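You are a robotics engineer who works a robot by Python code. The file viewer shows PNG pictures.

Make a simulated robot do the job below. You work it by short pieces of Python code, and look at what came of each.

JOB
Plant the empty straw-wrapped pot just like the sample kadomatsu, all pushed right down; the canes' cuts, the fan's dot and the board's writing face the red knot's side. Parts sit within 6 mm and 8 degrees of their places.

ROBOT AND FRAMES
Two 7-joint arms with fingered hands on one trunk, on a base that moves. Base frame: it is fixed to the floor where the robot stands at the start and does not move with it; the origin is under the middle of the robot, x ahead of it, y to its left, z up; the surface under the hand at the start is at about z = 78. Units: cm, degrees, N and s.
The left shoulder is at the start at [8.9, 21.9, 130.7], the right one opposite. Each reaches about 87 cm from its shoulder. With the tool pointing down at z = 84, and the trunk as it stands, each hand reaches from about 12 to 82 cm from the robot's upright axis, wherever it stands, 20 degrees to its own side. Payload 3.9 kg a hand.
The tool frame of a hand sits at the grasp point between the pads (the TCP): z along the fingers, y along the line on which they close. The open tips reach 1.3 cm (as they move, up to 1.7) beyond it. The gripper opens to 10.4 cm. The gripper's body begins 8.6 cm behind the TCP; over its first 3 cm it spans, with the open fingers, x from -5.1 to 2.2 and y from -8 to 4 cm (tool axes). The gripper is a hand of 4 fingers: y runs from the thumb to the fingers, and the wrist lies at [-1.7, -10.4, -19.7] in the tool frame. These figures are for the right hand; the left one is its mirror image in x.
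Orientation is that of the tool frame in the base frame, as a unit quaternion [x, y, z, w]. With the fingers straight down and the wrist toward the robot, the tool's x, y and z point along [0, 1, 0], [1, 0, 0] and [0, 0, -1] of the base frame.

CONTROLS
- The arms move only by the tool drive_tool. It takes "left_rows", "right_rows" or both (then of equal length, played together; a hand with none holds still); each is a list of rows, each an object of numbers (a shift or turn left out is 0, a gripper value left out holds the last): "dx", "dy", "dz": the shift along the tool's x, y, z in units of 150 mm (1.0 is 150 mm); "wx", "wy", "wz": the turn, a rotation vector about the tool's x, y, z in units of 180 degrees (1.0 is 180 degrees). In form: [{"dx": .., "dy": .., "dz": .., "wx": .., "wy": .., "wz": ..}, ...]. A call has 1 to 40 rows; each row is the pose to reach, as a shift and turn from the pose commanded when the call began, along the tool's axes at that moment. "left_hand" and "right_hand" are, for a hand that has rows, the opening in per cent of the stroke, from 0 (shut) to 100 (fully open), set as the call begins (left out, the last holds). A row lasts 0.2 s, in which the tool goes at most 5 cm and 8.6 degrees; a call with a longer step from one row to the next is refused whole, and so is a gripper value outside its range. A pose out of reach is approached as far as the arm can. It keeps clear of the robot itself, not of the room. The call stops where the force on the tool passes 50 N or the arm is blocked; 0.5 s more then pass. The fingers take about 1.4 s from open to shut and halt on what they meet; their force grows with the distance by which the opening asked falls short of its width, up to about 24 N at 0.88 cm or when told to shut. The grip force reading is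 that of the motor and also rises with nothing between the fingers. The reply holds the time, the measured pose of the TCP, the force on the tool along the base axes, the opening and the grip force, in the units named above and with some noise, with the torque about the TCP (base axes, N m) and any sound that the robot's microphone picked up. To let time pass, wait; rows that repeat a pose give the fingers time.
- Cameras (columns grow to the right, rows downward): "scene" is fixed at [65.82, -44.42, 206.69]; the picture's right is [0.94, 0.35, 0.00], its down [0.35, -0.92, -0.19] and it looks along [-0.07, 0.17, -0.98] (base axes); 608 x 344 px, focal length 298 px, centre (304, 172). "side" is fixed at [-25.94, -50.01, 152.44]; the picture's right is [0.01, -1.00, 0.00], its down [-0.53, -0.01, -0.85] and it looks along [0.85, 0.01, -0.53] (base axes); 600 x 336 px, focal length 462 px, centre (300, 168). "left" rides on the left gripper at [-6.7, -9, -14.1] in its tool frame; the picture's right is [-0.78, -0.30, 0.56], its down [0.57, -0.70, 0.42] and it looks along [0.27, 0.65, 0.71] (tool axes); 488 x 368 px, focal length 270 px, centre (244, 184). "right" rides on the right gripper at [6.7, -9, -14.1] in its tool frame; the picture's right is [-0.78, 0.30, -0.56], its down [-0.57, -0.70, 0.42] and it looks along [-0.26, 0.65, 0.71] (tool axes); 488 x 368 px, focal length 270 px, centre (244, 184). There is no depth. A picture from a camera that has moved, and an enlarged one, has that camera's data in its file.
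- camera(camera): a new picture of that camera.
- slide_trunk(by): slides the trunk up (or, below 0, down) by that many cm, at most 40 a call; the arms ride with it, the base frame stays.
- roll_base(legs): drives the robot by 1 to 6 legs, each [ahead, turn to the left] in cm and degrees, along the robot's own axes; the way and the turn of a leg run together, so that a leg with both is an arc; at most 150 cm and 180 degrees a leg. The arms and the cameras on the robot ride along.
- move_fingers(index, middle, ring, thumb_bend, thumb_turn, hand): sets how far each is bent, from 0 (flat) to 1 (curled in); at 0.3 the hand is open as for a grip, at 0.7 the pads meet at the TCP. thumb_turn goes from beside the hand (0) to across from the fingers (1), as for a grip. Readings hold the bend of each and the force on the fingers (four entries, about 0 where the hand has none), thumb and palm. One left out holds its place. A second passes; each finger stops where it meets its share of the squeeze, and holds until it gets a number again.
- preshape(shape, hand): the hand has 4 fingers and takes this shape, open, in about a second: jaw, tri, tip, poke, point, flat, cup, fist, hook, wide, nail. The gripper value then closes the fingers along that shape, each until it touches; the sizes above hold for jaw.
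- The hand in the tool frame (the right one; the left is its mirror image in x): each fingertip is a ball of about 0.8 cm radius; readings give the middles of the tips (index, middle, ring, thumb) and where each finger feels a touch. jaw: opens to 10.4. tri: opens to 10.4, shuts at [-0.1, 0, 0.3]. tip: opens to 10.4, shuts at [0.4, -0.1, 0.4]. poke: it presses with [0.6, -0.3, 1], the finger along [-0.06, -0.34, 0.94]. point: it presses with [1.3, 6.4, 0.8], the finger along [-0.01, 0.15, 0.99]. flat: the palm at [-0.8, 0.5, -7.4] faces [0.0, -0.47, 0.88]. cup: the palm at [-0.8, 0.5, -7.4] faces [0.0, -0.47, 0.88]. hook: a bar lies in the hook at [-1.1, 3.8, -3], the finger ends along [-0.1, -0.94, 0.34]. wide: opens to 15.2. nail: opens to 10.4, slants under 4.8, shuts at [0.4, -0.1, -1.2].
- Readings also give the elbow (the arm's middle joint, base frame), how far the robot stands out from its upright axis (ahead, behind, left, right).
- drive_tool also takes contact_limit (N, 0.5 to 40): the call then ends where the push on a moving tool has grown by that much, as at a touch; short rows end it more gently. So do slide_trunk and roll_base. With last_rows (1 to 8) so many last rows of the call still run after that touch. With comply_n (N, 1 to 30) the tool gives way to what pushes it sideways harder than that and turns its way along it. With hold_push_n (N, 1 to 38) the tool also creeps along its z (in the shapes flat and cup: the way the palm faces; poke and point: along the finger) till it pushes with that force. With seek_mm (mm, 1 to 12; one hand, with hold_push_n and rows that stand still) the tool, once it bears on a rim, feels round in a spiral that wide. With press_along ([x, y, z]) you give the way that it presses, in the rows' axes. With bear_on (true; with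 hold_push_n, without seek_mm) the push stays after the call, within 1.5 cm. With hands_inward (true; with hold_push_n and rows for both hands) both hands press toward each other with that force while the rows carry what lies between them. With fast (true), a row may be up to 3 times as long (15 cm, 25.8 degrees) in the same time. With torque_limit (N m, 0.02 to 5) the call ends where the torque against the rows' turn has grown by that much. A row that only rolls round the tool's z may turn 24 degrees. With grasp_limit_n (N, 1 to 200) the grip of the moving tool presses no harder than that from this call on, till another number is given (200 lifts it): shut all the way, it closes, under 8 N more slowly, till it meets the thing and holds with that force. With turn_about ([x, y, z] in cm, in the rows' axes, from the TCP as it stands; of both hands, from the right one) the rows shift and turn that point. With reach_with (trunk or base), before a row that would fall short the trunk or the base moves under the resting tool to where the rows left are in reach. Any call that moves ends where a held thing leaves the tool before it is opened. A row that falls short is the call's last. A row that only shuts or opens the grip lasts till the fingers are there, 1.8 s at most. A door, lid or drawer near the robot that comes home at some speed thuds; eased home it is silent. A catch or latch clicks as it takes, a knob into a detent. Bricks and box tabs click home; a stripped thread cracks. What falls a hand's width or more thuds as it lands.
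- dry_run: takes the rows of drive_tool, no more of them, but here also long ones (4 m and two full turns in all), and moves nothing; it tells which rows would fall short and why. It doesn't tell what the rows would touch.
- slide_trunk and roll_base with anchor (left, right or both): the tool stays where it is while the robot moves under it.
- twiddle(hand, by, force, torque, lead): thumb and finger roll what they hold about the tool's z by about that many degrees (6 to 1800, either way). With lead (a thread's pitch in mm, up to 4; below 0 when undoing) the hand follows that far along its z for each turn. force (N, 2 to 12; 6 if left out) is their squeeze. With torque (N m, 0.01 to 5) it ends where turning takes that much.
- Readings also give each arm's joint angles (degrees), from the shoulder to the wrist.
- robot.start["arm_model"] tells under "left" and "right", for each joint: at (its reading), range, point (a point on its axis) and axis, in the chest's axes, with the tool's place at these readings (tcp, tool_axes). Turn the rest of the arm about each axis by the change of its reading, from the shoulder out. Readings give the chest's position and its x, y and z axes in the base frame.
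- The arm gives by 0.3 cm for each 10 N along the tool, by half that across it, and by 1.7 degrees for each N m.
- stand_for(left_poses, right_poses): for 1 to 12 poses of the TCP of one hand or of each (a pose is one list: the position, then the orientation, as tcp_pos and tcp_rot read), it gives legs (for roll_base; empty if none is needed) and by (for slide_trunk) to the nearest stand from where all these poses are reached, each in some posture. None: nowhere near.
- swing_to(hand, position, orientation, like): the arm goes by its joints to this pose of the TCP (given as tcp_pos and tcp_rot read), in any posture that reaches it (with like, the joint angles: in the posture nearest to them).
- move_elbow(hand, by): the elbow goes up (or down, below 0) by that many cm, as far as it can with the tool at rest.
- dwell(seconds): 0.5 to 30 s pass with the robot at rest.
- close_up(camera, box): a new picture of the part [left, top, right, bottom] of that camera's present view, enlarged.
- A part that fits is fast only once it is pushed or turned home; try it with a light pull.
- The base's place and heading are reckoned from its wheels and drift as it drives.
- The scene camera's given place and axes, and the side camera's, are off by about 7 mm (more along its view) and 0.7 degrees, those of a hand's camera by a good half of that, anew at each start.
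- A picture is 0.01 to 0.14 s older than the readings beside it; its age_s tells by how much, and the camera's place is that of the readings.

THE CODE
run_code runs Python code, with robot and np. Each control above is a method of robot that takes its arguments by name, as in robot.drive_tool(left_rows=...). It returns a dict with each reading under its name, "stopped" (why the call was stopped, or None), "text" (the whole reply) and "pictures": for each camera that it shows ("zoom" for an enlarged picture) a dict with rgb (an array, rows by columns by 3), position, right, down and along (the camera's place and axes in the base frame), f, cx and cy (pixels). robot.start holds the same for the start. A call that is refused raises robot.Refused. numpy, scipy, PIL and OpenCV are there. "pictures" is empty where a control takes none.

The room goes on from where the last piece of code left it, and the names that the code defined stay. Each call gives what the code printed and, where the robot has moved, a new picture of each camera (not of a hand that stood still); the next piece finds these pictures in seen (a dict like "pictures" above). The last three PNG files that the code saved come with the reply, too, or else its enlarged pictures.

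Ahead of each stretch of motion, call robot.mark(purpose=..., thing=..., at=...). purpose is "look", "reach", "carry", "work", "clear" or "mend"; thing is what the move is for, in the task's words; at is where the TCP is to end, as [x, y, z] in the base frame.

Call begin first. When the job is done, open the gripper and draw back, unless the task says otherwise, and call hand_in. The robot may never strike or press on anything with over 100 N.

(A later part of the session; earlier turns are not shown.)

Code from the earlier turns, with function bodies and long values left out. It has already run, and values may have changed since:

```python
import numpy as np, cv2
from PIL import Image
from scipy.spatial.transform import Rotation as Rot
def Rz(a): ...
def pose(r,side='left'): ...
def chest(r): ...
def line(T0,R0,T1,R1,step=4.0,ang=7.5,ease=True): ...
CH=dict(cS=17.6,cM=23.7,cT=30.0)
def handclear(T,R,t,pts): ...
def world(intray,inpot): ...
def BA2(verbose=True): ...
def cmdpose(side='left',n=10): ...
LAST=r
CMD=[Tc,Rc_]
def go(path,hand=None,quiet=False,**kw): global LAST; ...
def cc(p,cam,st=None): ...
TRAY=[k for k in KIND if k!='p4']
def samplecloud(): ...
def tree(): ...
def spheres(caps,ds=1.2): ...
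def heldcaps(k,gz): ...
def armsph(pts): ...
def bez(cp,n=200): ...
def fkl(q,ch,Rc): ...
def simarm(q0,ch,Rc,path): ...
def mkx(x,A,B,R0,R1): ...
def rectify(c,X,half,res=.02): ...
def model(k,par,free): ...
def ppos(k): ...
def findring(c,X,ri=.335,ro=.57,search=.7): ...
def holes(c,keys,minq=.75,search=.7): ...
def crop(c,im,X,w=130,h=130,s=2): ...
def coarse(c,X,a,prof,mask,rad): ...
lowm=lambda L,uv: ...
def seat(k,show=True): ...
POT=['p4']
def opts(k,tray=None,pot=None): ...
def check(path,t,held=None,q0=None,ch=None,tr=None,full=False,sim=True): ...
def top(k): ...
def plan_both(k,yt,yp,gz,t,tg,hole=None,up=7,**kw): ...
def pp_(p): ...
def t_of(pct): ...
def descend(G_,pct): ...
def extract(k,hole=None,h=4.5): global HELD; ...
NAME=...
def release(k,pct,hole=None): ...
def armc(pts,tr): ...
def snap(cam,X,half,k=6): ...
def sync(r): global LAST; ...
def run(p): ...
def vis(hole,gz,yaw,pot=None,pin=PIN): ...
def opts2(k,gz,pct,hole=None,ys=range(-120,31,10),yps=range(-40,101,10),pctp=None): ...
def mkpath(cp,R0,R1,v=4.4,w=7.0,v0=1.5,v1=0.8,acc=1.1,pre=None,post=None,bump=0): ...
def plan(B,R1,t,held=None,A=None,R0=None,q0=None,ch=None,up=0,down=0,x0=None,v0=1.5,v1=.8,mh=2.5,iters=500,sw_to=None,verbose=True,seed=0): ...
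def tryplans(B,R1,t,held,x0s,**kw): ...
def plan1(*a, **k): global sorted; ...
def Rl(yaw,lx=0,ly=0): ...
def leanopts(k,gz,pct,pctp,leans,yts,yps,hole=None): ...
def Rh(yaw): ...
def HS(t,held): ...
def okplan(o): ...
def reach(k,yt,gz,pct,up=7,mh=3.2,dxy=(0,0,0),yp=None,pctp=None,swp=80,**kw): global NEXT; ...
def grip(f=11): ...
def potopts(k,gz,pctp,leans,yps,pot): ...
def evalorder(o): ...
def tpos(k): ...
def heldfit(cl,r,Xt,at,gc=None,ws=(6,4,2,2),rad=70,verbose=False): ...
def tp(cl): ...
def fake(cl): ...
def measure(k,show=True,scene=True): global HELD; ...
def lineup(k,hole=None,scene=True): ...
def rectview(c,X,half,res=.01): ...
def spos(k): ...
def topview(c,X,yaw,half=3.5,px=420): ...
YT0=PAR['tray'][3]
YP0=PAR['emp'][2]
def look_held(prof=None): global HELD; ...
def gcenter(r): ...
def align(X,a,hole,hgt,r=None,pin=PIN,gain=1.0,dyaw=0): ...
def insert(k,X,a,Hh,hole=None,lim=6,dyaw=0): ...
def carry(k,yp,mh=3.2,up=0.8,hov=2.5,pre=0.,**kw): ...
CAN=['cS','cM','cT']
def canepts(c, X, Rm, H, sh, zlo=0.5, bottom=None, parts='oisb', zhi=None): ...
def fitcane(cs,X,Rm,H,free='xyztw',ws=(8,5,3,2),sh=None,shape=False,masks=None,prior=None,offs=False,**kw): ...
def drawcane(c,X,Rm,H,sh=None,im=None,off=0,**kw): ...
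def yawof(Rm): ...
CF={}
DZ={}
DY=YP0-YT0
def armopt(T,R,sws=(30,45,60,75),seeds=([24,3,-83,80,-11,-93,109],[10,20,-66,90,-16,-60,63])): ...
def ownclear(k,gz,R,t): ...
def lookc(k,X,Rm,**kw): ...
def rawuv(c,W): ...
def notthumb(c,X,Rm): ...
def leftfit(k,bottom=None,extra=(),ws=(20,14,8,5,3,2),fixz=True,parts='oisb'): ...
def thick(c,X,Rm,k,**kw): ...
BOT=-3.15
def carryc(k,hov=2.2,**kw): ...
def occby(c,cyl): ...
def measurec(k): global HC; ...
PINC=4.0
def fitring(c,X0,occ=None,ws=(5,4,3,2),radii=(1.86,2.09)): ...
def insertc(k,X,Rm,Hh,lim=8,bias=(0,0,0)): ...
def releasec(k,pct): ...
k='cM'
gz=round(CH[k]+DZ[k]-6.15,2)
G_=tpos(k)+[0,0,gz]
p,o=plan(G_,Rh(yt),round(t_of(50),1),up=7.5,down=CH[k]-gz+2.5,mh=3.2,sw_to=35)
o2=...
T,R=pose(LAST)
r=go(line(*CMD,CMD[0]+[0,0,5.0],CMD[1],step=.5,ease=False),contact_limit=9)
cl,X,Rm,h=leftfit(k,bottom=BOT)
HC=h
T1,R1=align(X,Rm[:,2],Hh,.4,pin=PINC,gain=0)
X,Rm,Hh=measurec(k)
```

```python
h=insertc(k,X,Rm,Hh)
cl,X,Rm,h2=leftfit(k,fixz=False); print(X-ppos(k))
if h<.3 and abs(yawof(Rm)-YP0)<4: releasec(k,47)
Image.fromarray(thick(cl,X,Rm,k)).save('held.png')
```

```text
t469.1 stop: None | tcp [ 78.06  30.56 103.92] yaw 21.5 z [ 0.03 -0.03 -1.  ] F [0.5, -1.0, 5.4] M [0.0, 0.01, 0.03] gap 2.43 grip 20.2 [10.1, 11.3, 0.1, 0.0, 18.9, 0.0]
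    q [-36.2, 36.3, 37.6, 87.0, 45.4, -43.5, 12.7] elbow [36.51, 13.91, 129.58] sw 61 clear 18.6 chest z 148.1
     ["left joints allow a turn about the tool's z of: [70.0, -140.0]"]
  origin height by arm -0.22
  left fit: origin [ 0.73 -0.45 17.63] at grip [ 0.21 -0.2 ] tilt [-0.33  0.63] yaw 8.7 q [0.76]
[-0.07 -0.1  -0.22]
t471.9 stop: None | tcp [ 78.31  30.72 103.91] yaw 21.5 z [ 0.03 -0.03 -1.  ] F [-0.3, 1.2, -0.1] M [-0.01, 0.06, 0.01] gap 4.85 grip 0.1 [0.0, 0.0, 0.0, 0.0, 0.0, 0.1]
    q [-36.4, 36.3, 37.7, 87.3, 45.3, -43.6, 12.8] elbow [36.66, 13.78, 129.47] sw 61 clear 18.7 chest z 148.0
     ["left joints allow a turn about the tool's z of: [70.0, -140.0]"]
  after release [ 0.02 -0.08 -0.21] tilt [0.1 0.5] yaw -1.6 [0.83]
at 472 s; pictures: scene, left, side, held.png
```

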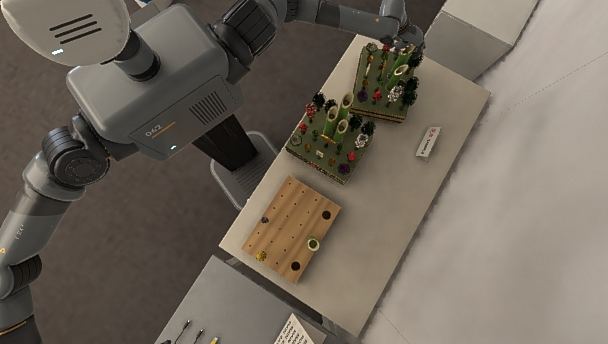

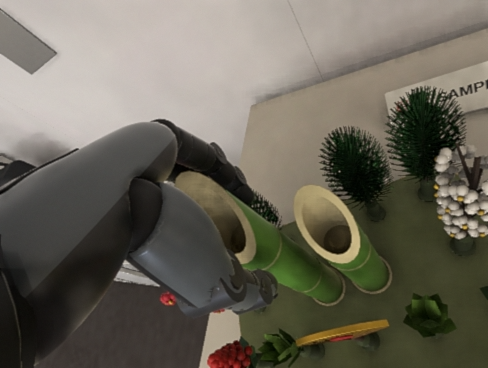

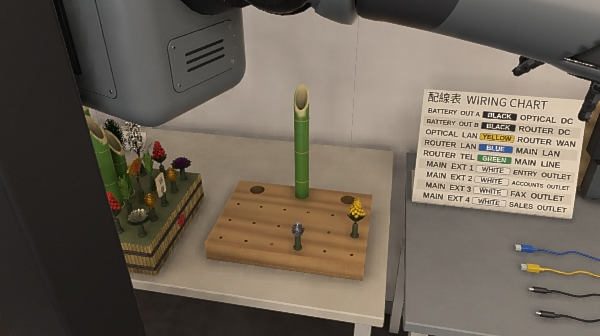

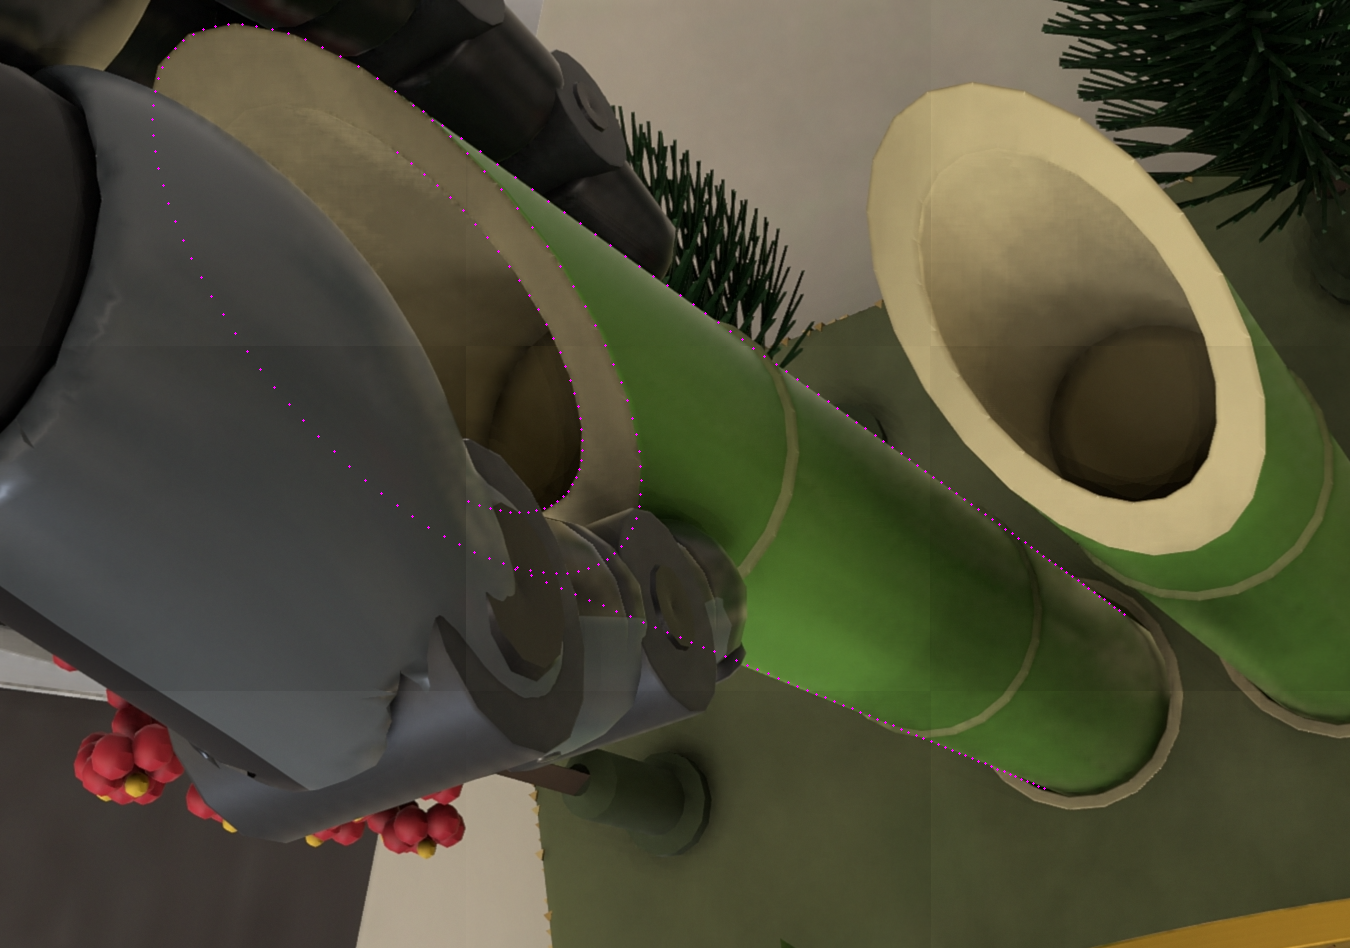

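```python
k='cT'; gz=round(CH[k]+DZ[k]-6.05,2)
ch,Rc=chest(LAST); tr=tree()
for lean in [(0,0),(0,-5)]:
  for y in (5,10,15):
    R=Rl(y,*lean)
    d={j:min(handclear(ppos(k)+[0,0,gz+h],Rl(y+DY,*lean),t_of(47),world([],[j])) for h in(0,2,5,8)) for j in POT}; s=sorted(d.items(),key=lambda v:v[1])[:2]
    print(lean,y,'own %.1f %s'%ownclear(k,gz,R,2.4),'| pot',' '.join('%s %.1f'%v for v in s),'|',armopt(tpos(k)+[0,0,gz+9],R,(35,60)),'|',armopt(ppos(k)+[0,0,gz],Rl(y+DY,*lean),(70,),([-41,31,30,88,50,-34,-1],)))
LEAN=(0,-4); yt=10; G_=tpos(k)+[0,0,gz]
p,o=plan(G_,Rh(yt),round(t_of(50),1),up=7.5,down=CH[k]-gz+2.7,mh=3.2,sw_to=40); pp_(p); print(o['hand'].round(1),o['arm'].round(1))
TRAY.remove(k)
try:
    p2,o2=plan(ppos(k)+[0,0,gz],Rh(yt+DY),2.7,(k,gz),A=G_,R0=Rh(yt),q0=o['q'],up=PINC+2,down=PINC+1.8,mh=3.2,sw_to=75); pp_(p2)
    print(o2['Q'].round()[::3],o2['hand'].round(1))
finally: TRAY.append(k)
```

```text
(0, 0) 5 own 0.4 [-1.   2.9 -0.9] | pot cM 1.3 cS 5.5 | sw34 e0.0 m6(j6) a12 el104 j6 -109 | sw60 e0.0 m8(j6) a14 el109 j6 -106 | sw70 e0.0 m26(j1) a17 el92 j6 -49
(0, 0) 10 own 0.4 [-1.   2.9 -0.9] | pot cM 1.5 cS 5.4 | sw34 e0.0 m3(j6) a12 el102 j6 -112 | sw60 e0.0 m5(j6) a15 el107 j6 -109 | sw70 e0.0 m26(j1) a17 el92 j6 -50
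(0, 0) 15 own 0.4 [-1.   2.9 -0.9] | pot cM 1.8 cS 5.4 | sw34 e0.0 m0(j6) a13 el100 j6 -114 | sw60 e0.0 m3(j6) a16 el105 j6 -112 | sw69 e0.0 m26(j1) a17 el93 j6 -52
(0, -5) 5 own 0.4 [-1.6  2.9 -6.2] | pot cM 1.3 cS 5.5 | sw35 e0.0 m9(j6) a10 el107 j6 -105 | sw60 e0.0 m12(j6) a13 el112 j6 -102 | sw69 e0.0 m25(j1) a17 el91 j6 -47
(0, -5) 10 own 0.3 [-1.6  2.9 -6.2] | pot cM 1.6 cS 5.4 | sw35 e0.0 m6(j6) a11 el105 j6 -108 | sw60 e0.0 m9(j6) a14 el110 j6 -106 | sw70 e0.0 m25(j1) a17 el92 j6 -48
(0, -5) 15 own 0.4 [-1.6  2.9 -6.2] | pot cM 1.8 cS 5.4 | sw34 e0.0 m3(j6) a12 el103 j6 -111 | sw60 e0.0 m6(j6) a14 el109 j6 -109 | sw70 e0.0 m25(j1) a17 el92 j6 -49
plan cost 29.5 n=24 hand 0.5 viol 0.0 arm 4.8 err 0.00 sw 35 sv 0.51 dq 9 margins [ 23.  41.  90.   9. 116.   6.  71.] q [ 27.  18. -57.  95.  -5. -97. 101.] x [ -2.  -0.  88. -30. 145.  85. -13. 101.   0.]
(78,31,105) (78,31,108) (78,30,112) (79,26,114) (80,22,116) (80,18,118) (81,14,119) (81,10,121) (82,6,121) (82,2,122) (82,-3,122) (83,-7,122) (83,-11,122) (82,-15,121) (82,-20,120) (81,-24,118) (80,-28,117) (79,-32,116) (77,-36,116) (76,-39,115) (74,-42,115) (73,-45,116) (72,-47,116) (72,-48,116)
[0.8 0.9 1.2 4.1 7.7 7.7 7.7 7.7 7.7 7.7 7.7 7.7 7.7 7.7 7.7 7.7 7.7 7.7 7.7 6.4 4.6 3.6 2.7 2.2 0.9 0.9 0.5] [8.7 8.7 8.7 8.7 8.7 8.7 8.7 8.7 8.7 8.7 8.7 8.7 8.7 8.7 8.6 7.3 6.  4.8 4.8 5.9 7.6 8.7 8.7 8.7 8.7 8.7 8.7]
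plan cost 36.7 n=28 hand 1.2 viol 0.0 arm 4.9 err 0.01 sw 66 sv 0.34 dq 11 margins [ 19.  41.  81.   9. 100.  11.  72.] q [-38.  47.  35.  92.  42. -50.  36.] x [  7.  40.  91.   0. 111.  87.  22. 132. -41.]
(72,-48,109) (72,-48,112) (73,-46,115) (74,-43,116) (75,-39,117) (76,-35,117) (77,-31,118) (79,-27,118) (80,-23,119) (81,-19,120) (82,-15,121) (82,-10,122) (83,-6,123) (84,-2,125) (84,2,126) (85,6,128) (85,10,130) (85,13,132) (85,17,134) (85,21,136) (84,25,137) (83,28,134) (83,29,130) (83,29,126) (83,29,122) (83,29,119) (83,29,118) (83,29,116)
[[  27.   18.  -56.   97.   -5. -100.  100.]
 [  25.   30.  -49.  116.    2. -100.   85.]
 [   7.   54.  -30.  132.   19.  -79.   65.]
 [ -19.   69.   -0.  135.   39.  -62.   50.]
 [ -38.   65.   27.  132.   52.  -61.   38.]
 [ -44.   60.   45.  126.   59.  -68.   35.]
 [ -46.   61.   59.  115.   63.  -76.   35.]
 [ -47.   59.   63.  103.   61.  -75.   31.]
 [ -45.   52.   49.  101.   51.  -63.   35.]
 [ -42.   49.   42.   97.   46.  -56.   36.]
 [ -38.   47.   35.   92.   42.  -50.   36.]] [7.7 7.7 7.7 7.7 7.7 7.7 7.7 7.  4.4 3.4 4.4 4.8 4.1 3.5 3.9 6.1 5.2 3.2 3.4 5.7 4.5 2.3 1.2 1.3 1.3 1.3 1.3 1.3 1.3 1.3 1.3]
at 472 s; pictures: none, as the robot has not moved
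```

```python
NEXT=o2['x']
robot.mark(purpose='reach',thing=NAME[k]+' in the tray',at=G_.tolist())
run(p)
r=go(line(*CMD,G_,CMD[1],step=.5,ease=False),hand=52,contact_limit=4); assert r['stopped'] is None
grip(20)
T,R=pose(LAST); HC=[R.T@(CF[k]-T),R.T@Rz(YT0)]; print(HC[0])
cl,X,Rm,h=leftfit(k); print(X-CF[k]); HC=h
cr,cs_,cl=lookc(k,CF[k],Rz(YT0))
```

```text
t477.1 stop: None | tcp [ 71.98 -47.74 115.49] yaw 10.1 z [ 0.01 -0.06 -1.  ] F [-0.8, 0.2, 0.3] M [0.02, 0.01, -0.01] gap 4.86 grip 0.1 [0.1, 0.1, 0.0, 0.0, 0.1, 0.1]
    q [30.1, 16.6, -51.0, 103.6, -3.9, -108.9, 94.7] elbow [57.95, -13.73, 124.32] sw 33 clear 8.9 chest z 148.0
     ["left joints allow a turn about the tool's z of: [280.0, -10.0]"]
t481.0 stop: None | tcp [ 72.03 -47.52 106.99] yaw 10.1 z [ 0.01 -0.07 -1.  ] F [0.4, -0.1, 0.1] M [-0.02, 0.02, 0.01] gap 5.3 grip 0.1 [0.0, 0.0, 0.0, 0.0, 0.1, 0.1]
    q [26.0, 16.9, -55.8, 94.3, -6.5, -97.2, 100.1] elbow [56.21, -12.33, 123.1] sw 33 clear 7.8 chest z 147.9
     ["left joints allow a turn about the tool's z of: [110.0, -40.0]"]
t483.1 stop: None | tcp [ 72.02 -47.55 106.99] yaw 10.1 z [ 0.01 -0.07 -1.  ] F [-0.2, -0.7, 0.4] M [0.0, -0.02, -0.01] gap 2.43 grip 20.0 [10.0, 10.4, 0.0, 0.0, 19.9, 0.0]
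    q [26.0, 16.9, -55.8, 94.3, -6.5, -97.1, 100.2] elbow [56.21, -12.33, 123.1] sw 33 clear 7.8 chest z 148.0
     ["left joints allow a turn about the tool's z of: [110.0, -40.0]"]
  tips [[-0.85, 1.98, 0.4], [1.06, 1.97, 0.4], [3.03, -0.7, -6.25], [0.0, -2.23, 0.33]] touch [[-0.62, 1.63, 0.38], [0.85, 1.56, 0.31], None, [-0.01, -1.8, 0.29]] (array([ 0.09, -0.02,  0.38]), np.float64(2.211920080341812))
[ 1.62  0.04 24.06]
  left fit: origin [ 1.64 -0.21 24.06] at grip [ 0.15 -0.13] tilt [0.03 0.33] yaw -9.3 q [0.75]
[-0.08  0.04 -0.06]
at 483 s; pictures: scene, left, side, held.png
```

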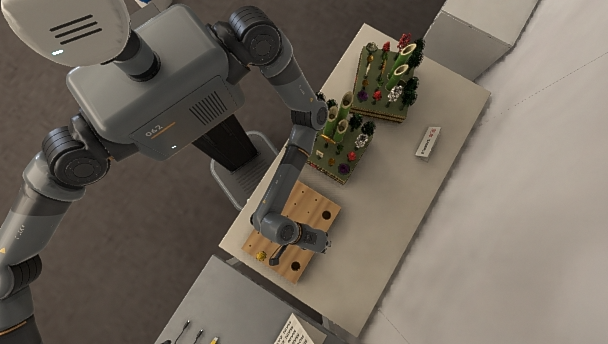

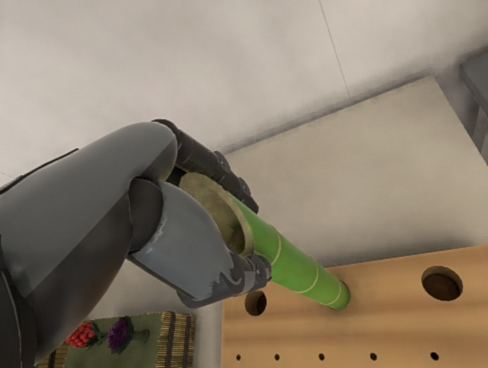

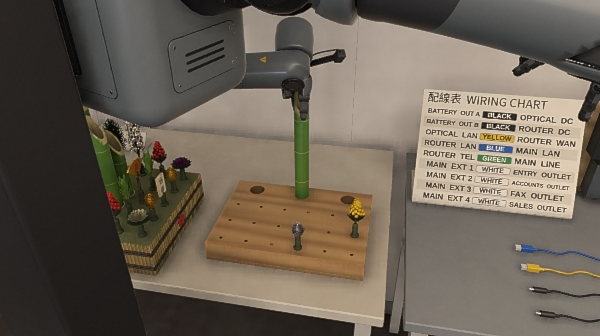

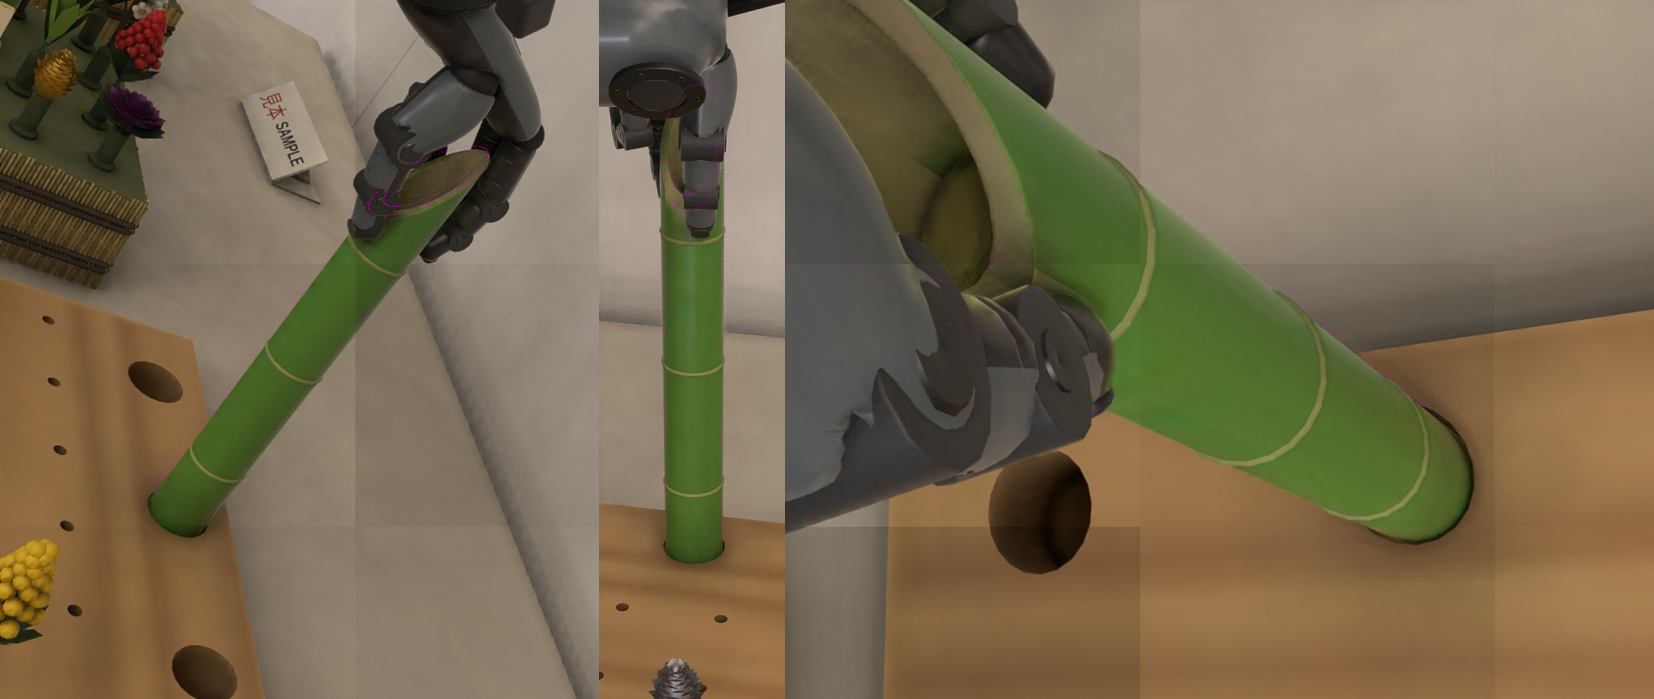

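```python
robot.mark(purpose='carry',thing=NAME[k],at=(ppos(k)+[0,0,gz]).tolist())
r=go(line(*CMD,CMD[0]+[0,0,5.3],CMD[1],step=.5,ease=False),contact_limit=9); assert r['stopped'] is None
TRAY.remove(k)
cl,X,Rm,h=leftfit(k,bottom=BOT); HC=h; print(X-CF[k])
cr,cs_,cl=lookc(k,X,Rm,bottom=BOT,zlo=BOT+.6)
R1=Rz(YP0)@HC[1].T; B=ppos(k)+[.1,0,0]-R1@HC[0]; g=round(float(B[2]-ppos(k)[2]),1)
p,o=plan(B,R1,2.7,(k,g),up=.8,down=PINC+1.8,mh=3.6,v0=1.2,x0=NEXT,sw_to=75); pp_(p); print(o['hand'].round(1),o['arm'].round(1))
```

```text
t485.7 stop: None | tcp [ 71.99 -47.58 112.03] yaw 10.1 z [ 0.01 -0.07 -1.  ] F [0.1, -0.1, -0.8] M [0.01, -0.02, 0.03] gap 2.4 grip 20.3 [9.9, 10.4, 0.1, 0.0, 19.8, 0.0]
    q [27.7, 16.5, -52.5, 100.2, -5.7, -103.9, 96.3] elbow [57.03, -12.7, 123.82] sw 32 clear 8.3 chest z 147.9
     ["left joints allow a turn about the tool's z of: [280.0, -20.0]"]
  left fit: origin [ 1.76 -0.25 24.05] at grip [ 0.16 -0.14] tilt [0.26 0.02] yaw -9.8 q [0.79]
[-0.16  0.12  5.09]
plan cost 36.3 n=27 hand 1.2 viol 0.0 arm 4.9 err 0.01 sw 62 sv 0.35 dq 10 margins [ 22.  40.  82.   9. 102.  10.  78.] q [-36.  45.  36.  92.  40. -52.  34.] x [  7.  38.  91.   0. 110.  86.  18. 135. -45.]
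(72,-47,114) (73,-46,115) (74,-43,116) (75,-40,116) (76,-37,117) (77,-33,118) (78,-28,118) (79,-24,119) (80,-20,120) (81,-16,121) (82,-12,122) (83,-8,123) (84,-4,125) (84,0,126) (85,4,128) (85,8,130) (85,12,132) (85,16,134) (85,20,136) (84,24,137) (84,27,134) (83,28,130) (83,29,126) (83,29,122) (83,29,120) (83,29,118) (83,29,116)
[7.7 7.7 7.7 7.7 7.7 7.7 7.7 5.2 3.6 4.2 4.7 4.3 4.  3.8 5.4 6.4 4.  3.6 5.2 5.  2.3 1.4 1.2 1.4 1.5 1.5 1.5 1.5 1.5 1.5] [8.7 8.7 6.7 4.9 5.  7.4 8.7 8.7 8.7 8.7 8.7 8.7 8.7 8.7 8.7 8.7 8.7 8.7 8.7 8.7 8.7 8.7 8.7 8.7 8.7 8.7 8.7 8.7 8.7 8.7]
at 486 s; pictures: scene, left, side, held.png
```

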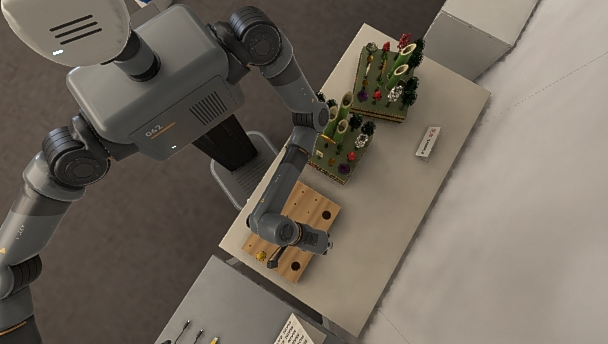

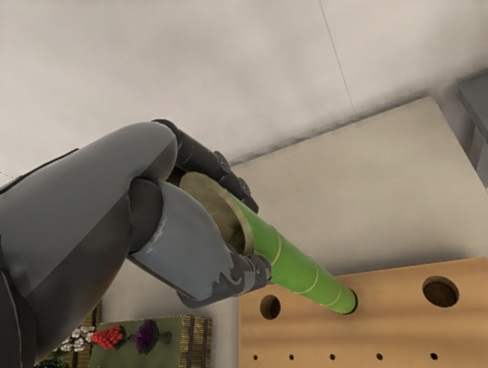

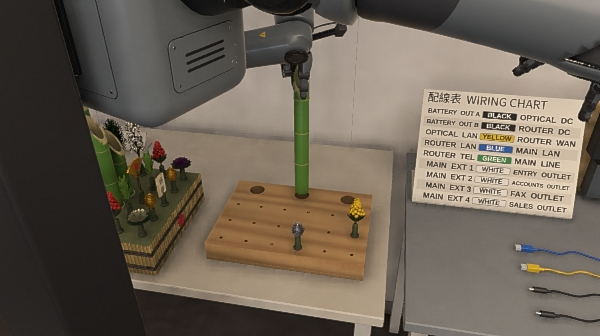

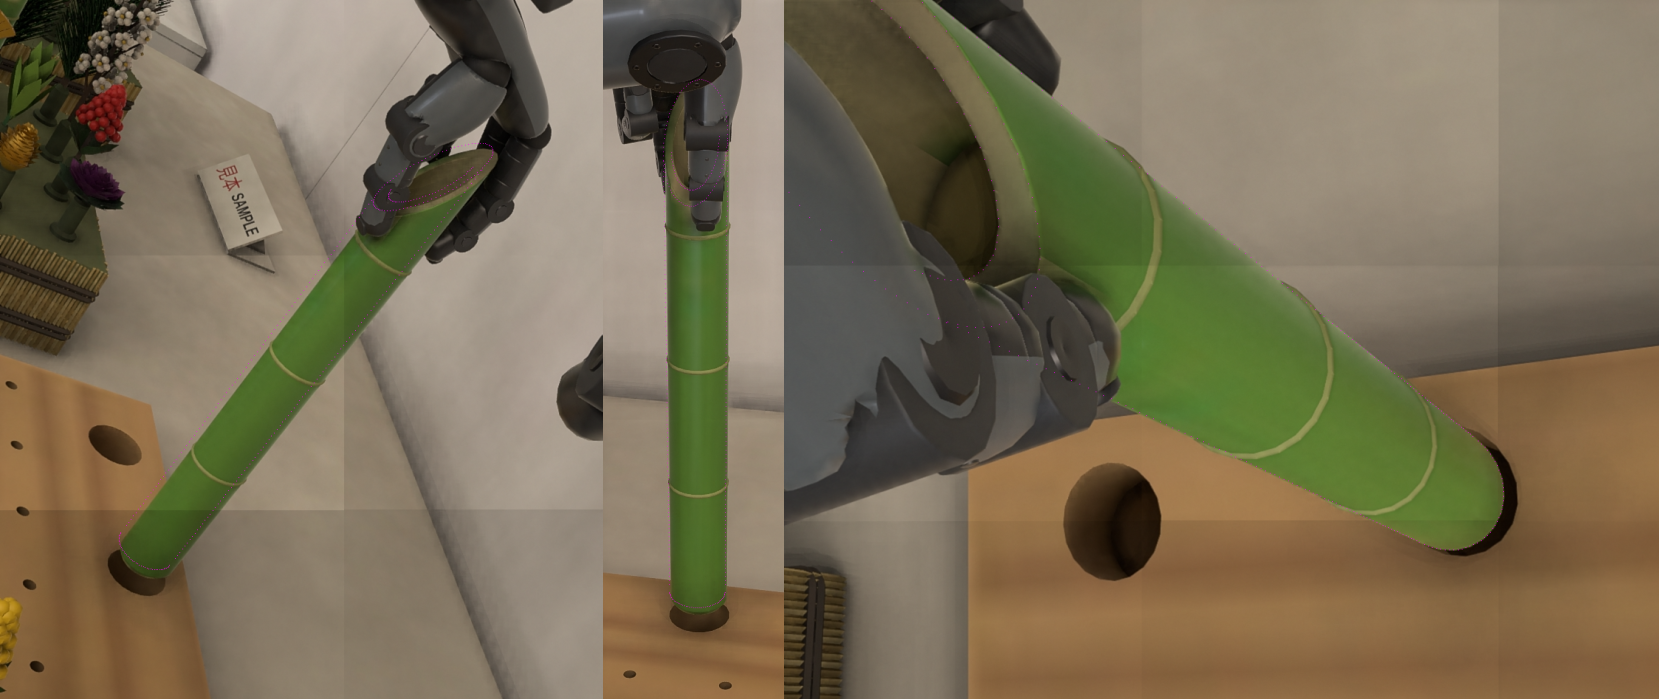

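```python
run(p)
X,Rm,Hh=measurec(k)
```

```text
t491.5 stop: None | tcp [ 83.27  29.06 116.52] yaw 30.2 z [ 0.03 -0.06 -1.  ] F [-1.1, -0.1, -1.6] M [-0.05, 0.01, 0.05] gap 2.34 grip 19.6 [9.8, 11.8, 0.0, 0.0, 19.6, 0.0]
    q [-37.5, 46.1, 43.5, 97.5, 43.1, -60.2, 33.0] elbow [38.87, 16.48, 133.23] sw 60 clear 21.5 chest z 147.9
     ["left joints allow a turn about the tool's z of: [100.0, -100.0]"]
  left fit: origin [ 1.26 -0.6  24.06] at grip [ 0.1  -0.23] tilt [0.09 1.29] yaw 12.2 q [0.59]
  ring-model [0.17 0.07 0.  ] q 1.00 n 14 foot-hole [-0.09 -0.71  1.92]
  scene foot-hole [ 0.26 -0.89  1.92] [0.55] 0.63 ring-model [0.01 0.02 0.  ]
at 491 s; pictures: scene, left, side, crop.png
```

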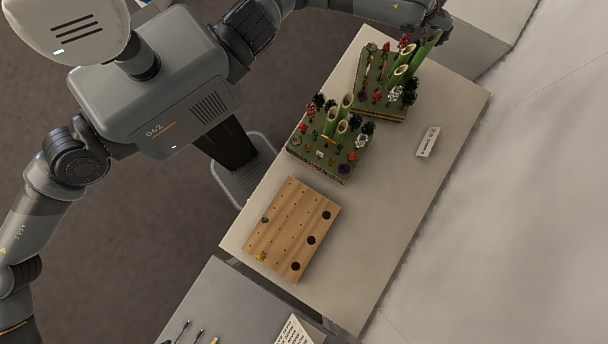

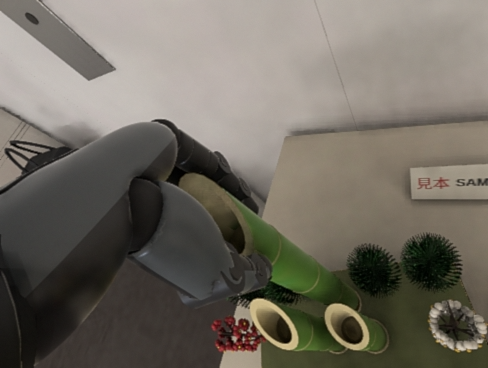

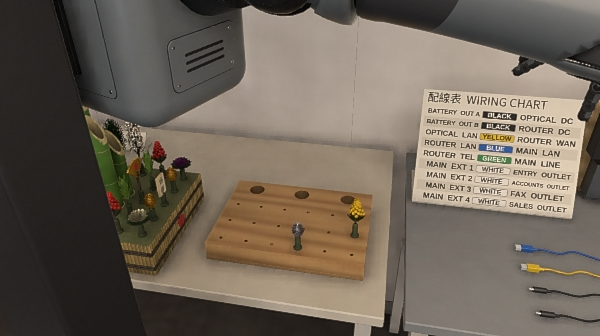

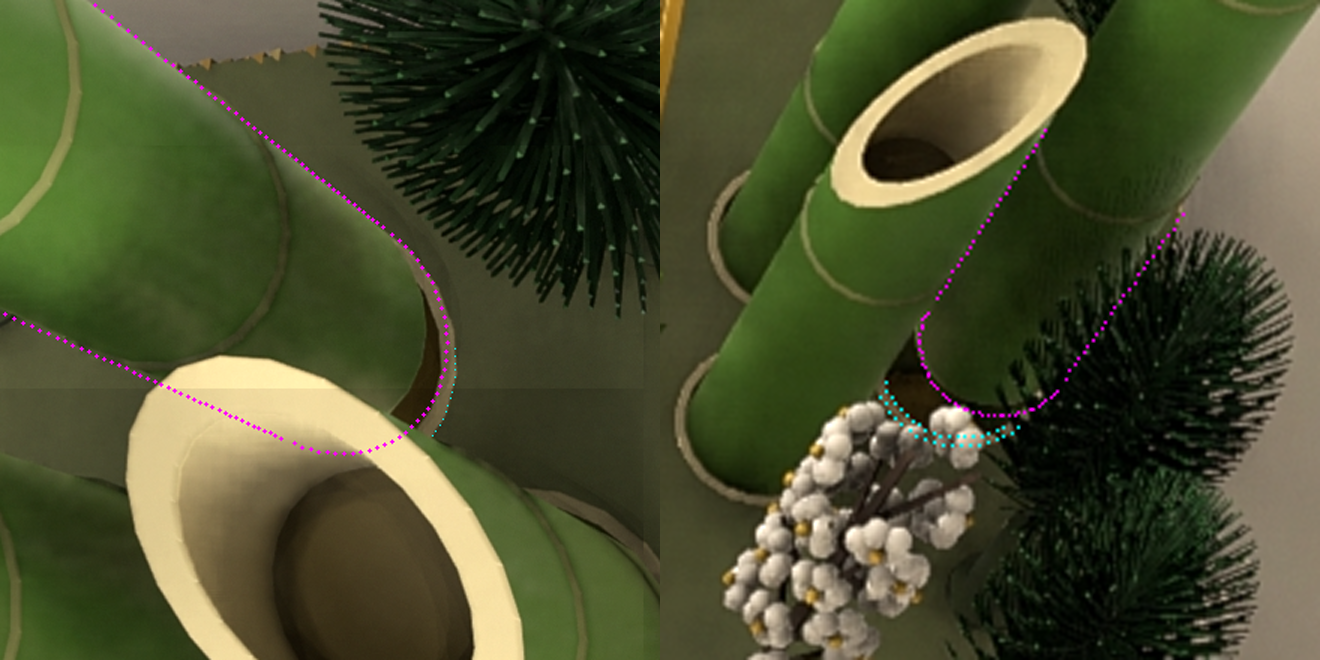

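```python
HCgood=[h[0].copy(),h[1].copy()]; print(HCgood[0])
def occby(c,cyl):
    def f(W):
        m=np.zeros(len(W),bool)
        for X,a,z0,z1 in cyl:
            s=np.linspace(0,.8,240)[None,:,None]; P=W[:,None]+s*(c['position']-W)[:,None]-X; z=P@a; rr=np.linalg.norm(P-z[...,None]*a,axis=-1)
            zt=z1-1.7*(1.77-P@Rz(YP0)[:,0])+.25
            m|=((rr<1.77+.08)&(z>z0)&(z<zt)).any(1)
        return m
    return f
def measT(starts=((0,0),(.3,0),(-.3,0),(0,.3),(0,-.3),(.3,.3),(-.3,.3),(.3,-.3),(-.3,-.3))):
    global HC
    T,R=pose(LAST); X0=T+R@HCgood[0]; cl=snap('left',[X0-[0,0,5],X0+[0,0,CH[k]],ppos('cS'),ppos('cM'),ppos('cT')],35); T,R=tp(cl)
    oth=[(ppos(j),np.array([0,0,1.]),0,CH[j]) for j in('cS','cM')]; oc=occby(cl,oth); zt=HCgood[0][2]; out=[]
    for dx,dy in starts:
        dR=Rot.from_rotvec([-dy/24,dx/24,0]).as_matrix(); X0=T+R@dR@HCgood[0]; Rm0=R@dR@HCgood[1]
        m1=notthumb(cl,X0,Rm0); mk=lambda L,uv,K:m1(L,uv,K)&~oc(X0+L@Rm0.T)
        X,Rm,sh,q,off=fitcane([cl],X0,Rm0,CH[k],ws=(8,5,3,2),masks=[mk],prior=lambda X,Rm:np.tile(((R.T@(X-T))[2]-zt)/.1,100),bottom=BOT,zlo=BOT+.6)
        out.append((q[0],len(out),X,Rm)); print('   ',dx,dy,(R.T@(X-T)),q)
    q,_,X,Rm=max(out); HC=[R.T@(X-T),R.T@Rm]; a=Rm[:,2]
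    print('  origin',HC[0],'tilt',np.degrees(a[:2]).round(2),'yaw %.1f'%yawof(Rm),q)
    oc2=occby(cl,oth+[(X,a,BOT-.1,CH[k])]); im=thick(cl,X,Rm,k,bottom=BOT,zlo=BOT+.6); HH={}
    for j in CAN:
        try:
            Hh,q,uv=fitring(cl,ppos(j)+[.05,0,0],oc2,ws=(4,3,2)); HH[j]=Hh-ppos(j); print('  ring',j,HH[j],'q %.2f n %d'%(q,len(uv)))
            for u,v in uv: cv2.circle(im,(int(u),int(v)),0,(0,255,255),-1)
        except Exception as e: print(j,e)
    Image.fromarray(np.hstack([crop(cl,im,X-a*3.5,200,170,2.3),crop(cl,cl['rgb'],X-a*3.5,130,170,2.3)])).save('crop.png'); Image.fromarray(im).save('held.png')
    print('  foot-model',X-a*PINC-ppos(k))
    return X,Rm,HH,cl
X,Rm,HH,cl=measT()
```

```text
[ 1.76 -0.25 24.05]
    0 0 [ 1.61 -0.13 24.05] [0.64]
    0.3 0 [ 1.95  0.16 24.05] [0.67]
    -0.3 0 [ 1.4  -0.33 24.05] [0.75]
    0 0.3 [ 1.62  0.03 24.06] [0.63]
    0 -0.3 [ 1.5  -0.42 24.05] [0.58]
    0.3 0.3 [ 1.89  0.16 24.05] [0.66]
    -0.3 0.3 [ 1.4  -0.33 24.05] [0.75]
    0.3 -0.3 [ 1.9  -0.54 24.06] [0.48]
    -0.3 -0.3 [ 1.31 -0.48 24.05] [0.67]
  origin [ 1.4  -0.33 24.05] tilt [-0.32  0.67] yaw 11.3 0.75
  ring cS [0.18 0.07 0.  ] q 0.87 n 91
  ring cM [0.18 0.06 0.  ] q 1.00 n 18
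  ring cT [0.18 0.07 0.  ] q 1.00 n 49
  foot-model [ 0.27 -0.33  1.92]
at 491 s; pictures: crop.png, held.png
```

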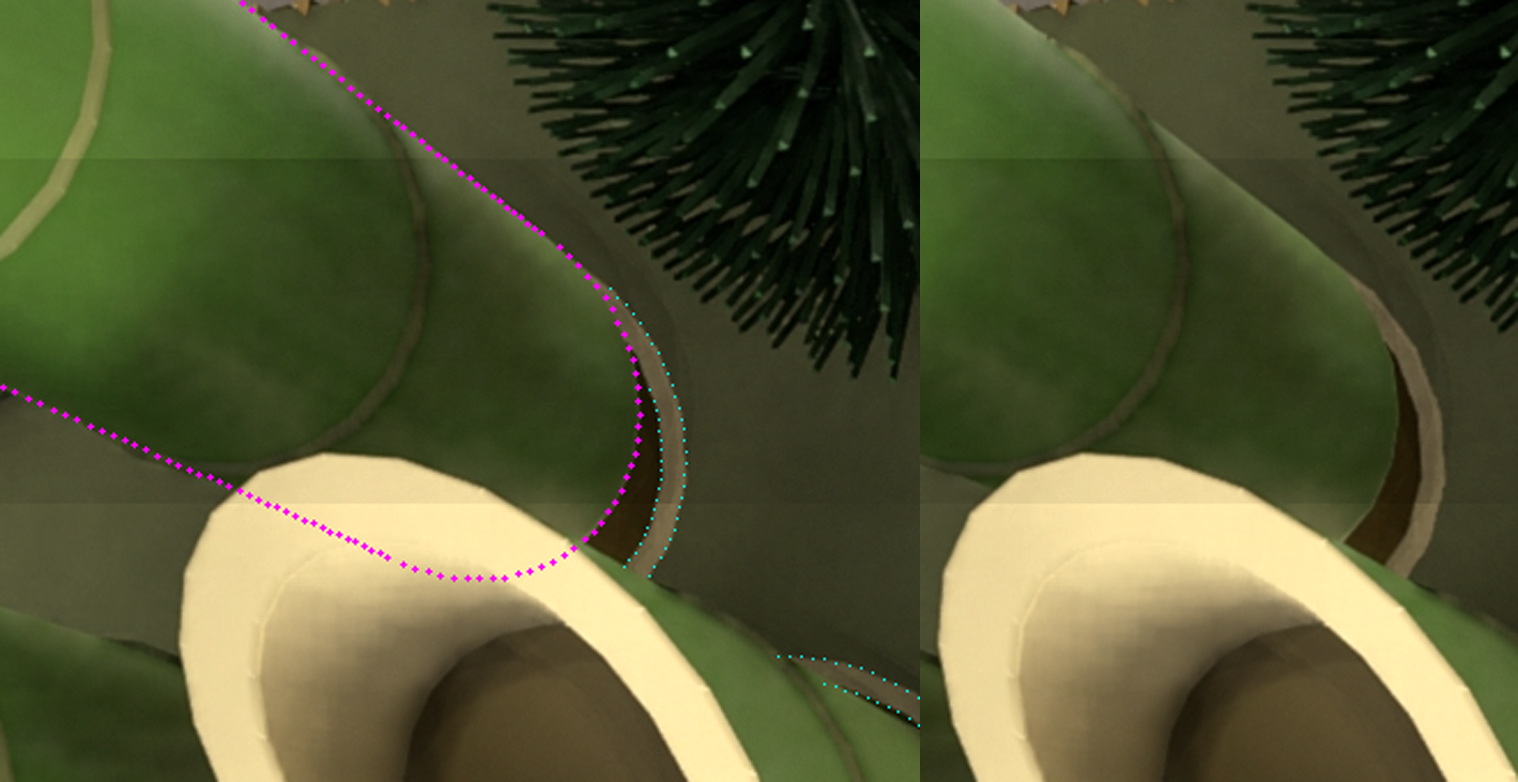

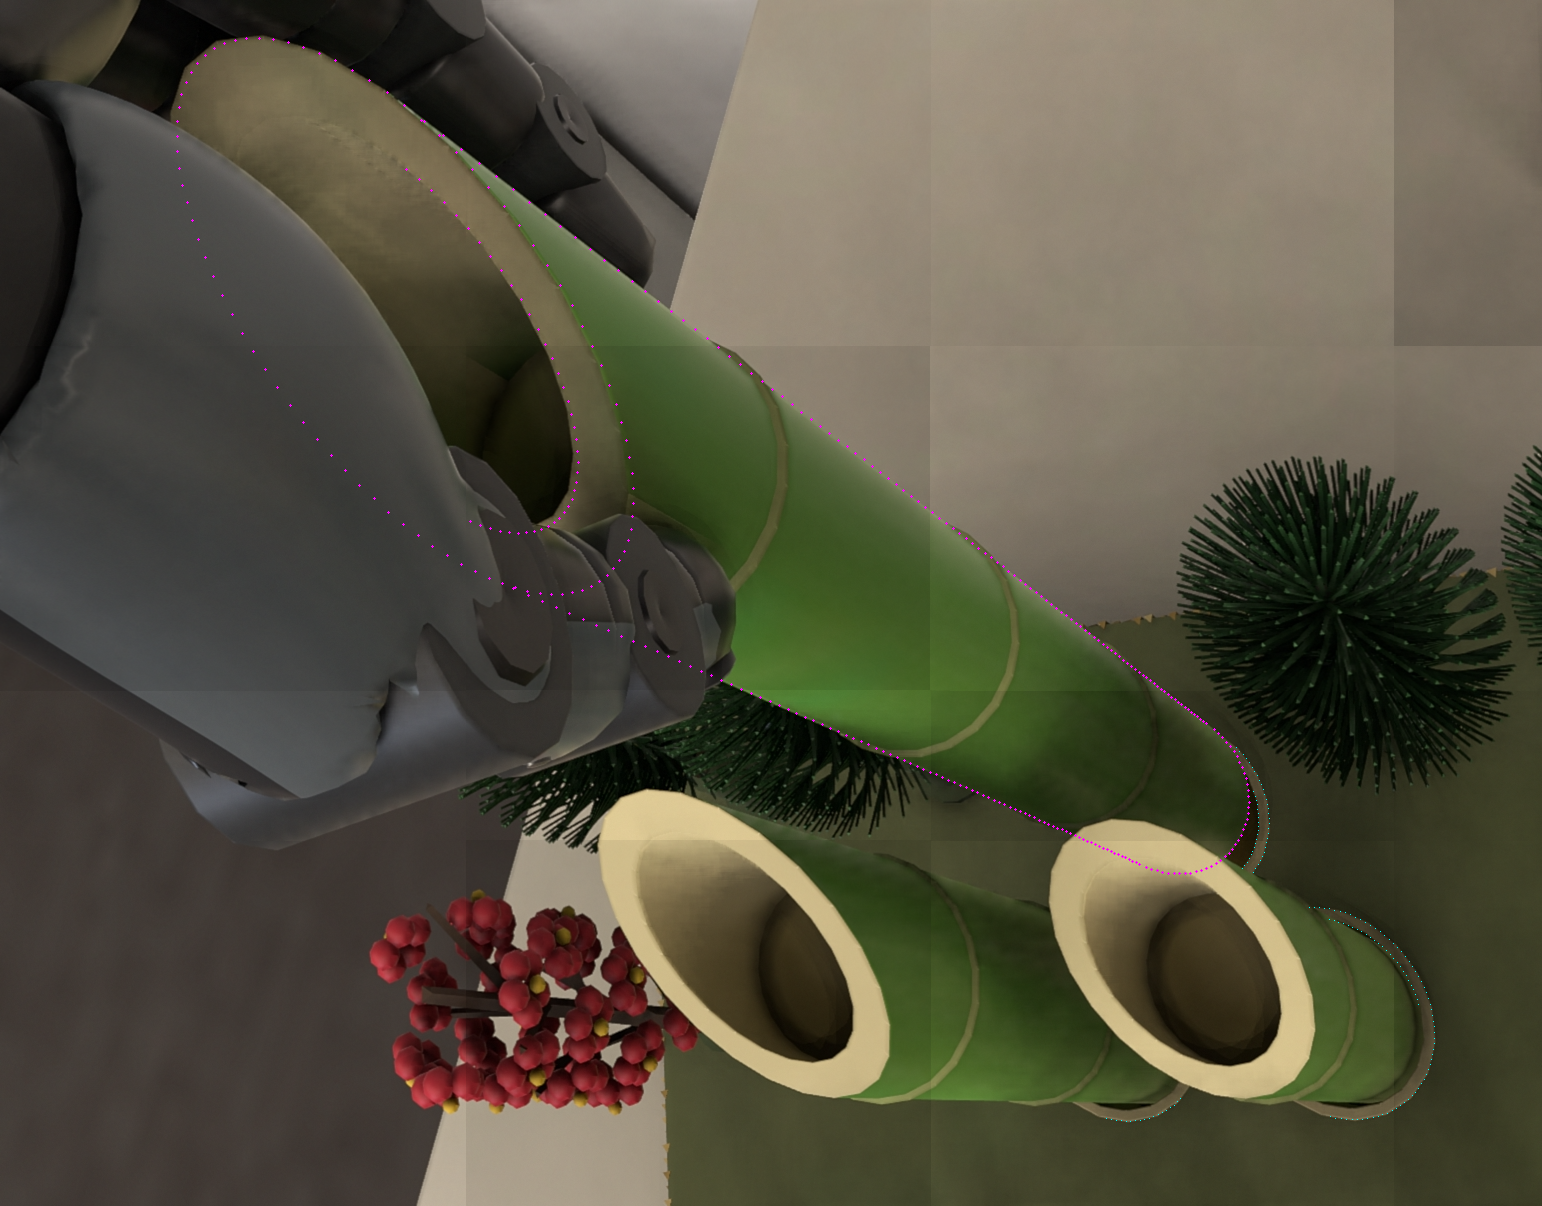

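```python
Hh=ppos(k)+HH['cT']; HCgood=[HC[0].copy(),HC[1].copy()]
T1,R1=align(X,Rm[:,2],Hh,.4,pin=PINC,gain=.7); go(line(*CMD,T1,R1,step=.5,ang=2))
X,Rm,HH,cl=measT(starts=((0,0),(.2,0),(-.2,0),(0,.2),(0,-.2)))
Hh=ppos(k)+np.median(list(HH.values()),axis=0); print('foot-hole',X-Rm[:,2]*PINC-Hh)
```

```text
t492.7 stop: None | tcp [ 83.24  29.18 114.82] yaw 30.3 z [ 0.03 -0.05 -1.  ] F [0.8, 0.1, -1.9] M [0.0, 0.0, -0.01] gap 2.34 grip 20.2 [9.8, 12.0, 0.0, 0.0, 19.9, 0.1]
    q [-36.7, 45.5, 41.8, 95.8, 41.7, -58.5, 32.7] elbow [39.09, 16.32, 132.81] sw 60 clear 20.7 chest z 147.9
     ["left joints allow a turn about the tool's z of: [90.0, -130.0]"]
    0 0 [ 1.42 -0.34 24.05] [0.7]
    0.2 0 [ 1.43 -0.34 24.05] [0.65]
    -0.2 0 [ 1.42 -0.34 24.05] [0.68]
    0 0.2 [ 1.42 -0.34 24.05] [0.67]
    0 -0.2 [ 1.43 -0.34 24.05] [0.71]
  origin [ 1.43 -0.34 24.05] tilt [0.02 0.32] yaw 10.4 0.71
  ring cS [0.13 0.1  0.  ] q 0.89 n 84
  ring cM [0.13 0.11 0.  ] q 1.00 n 19
  ring cT [0.15 0.11 0.  ] q 1.00 n 79
  foot-model [0.07 0.16 0.44]
foot-hole [-0.06  0.05  0.44]
at 493 s; pictures: scene, left, side, crop.png, held.png
```

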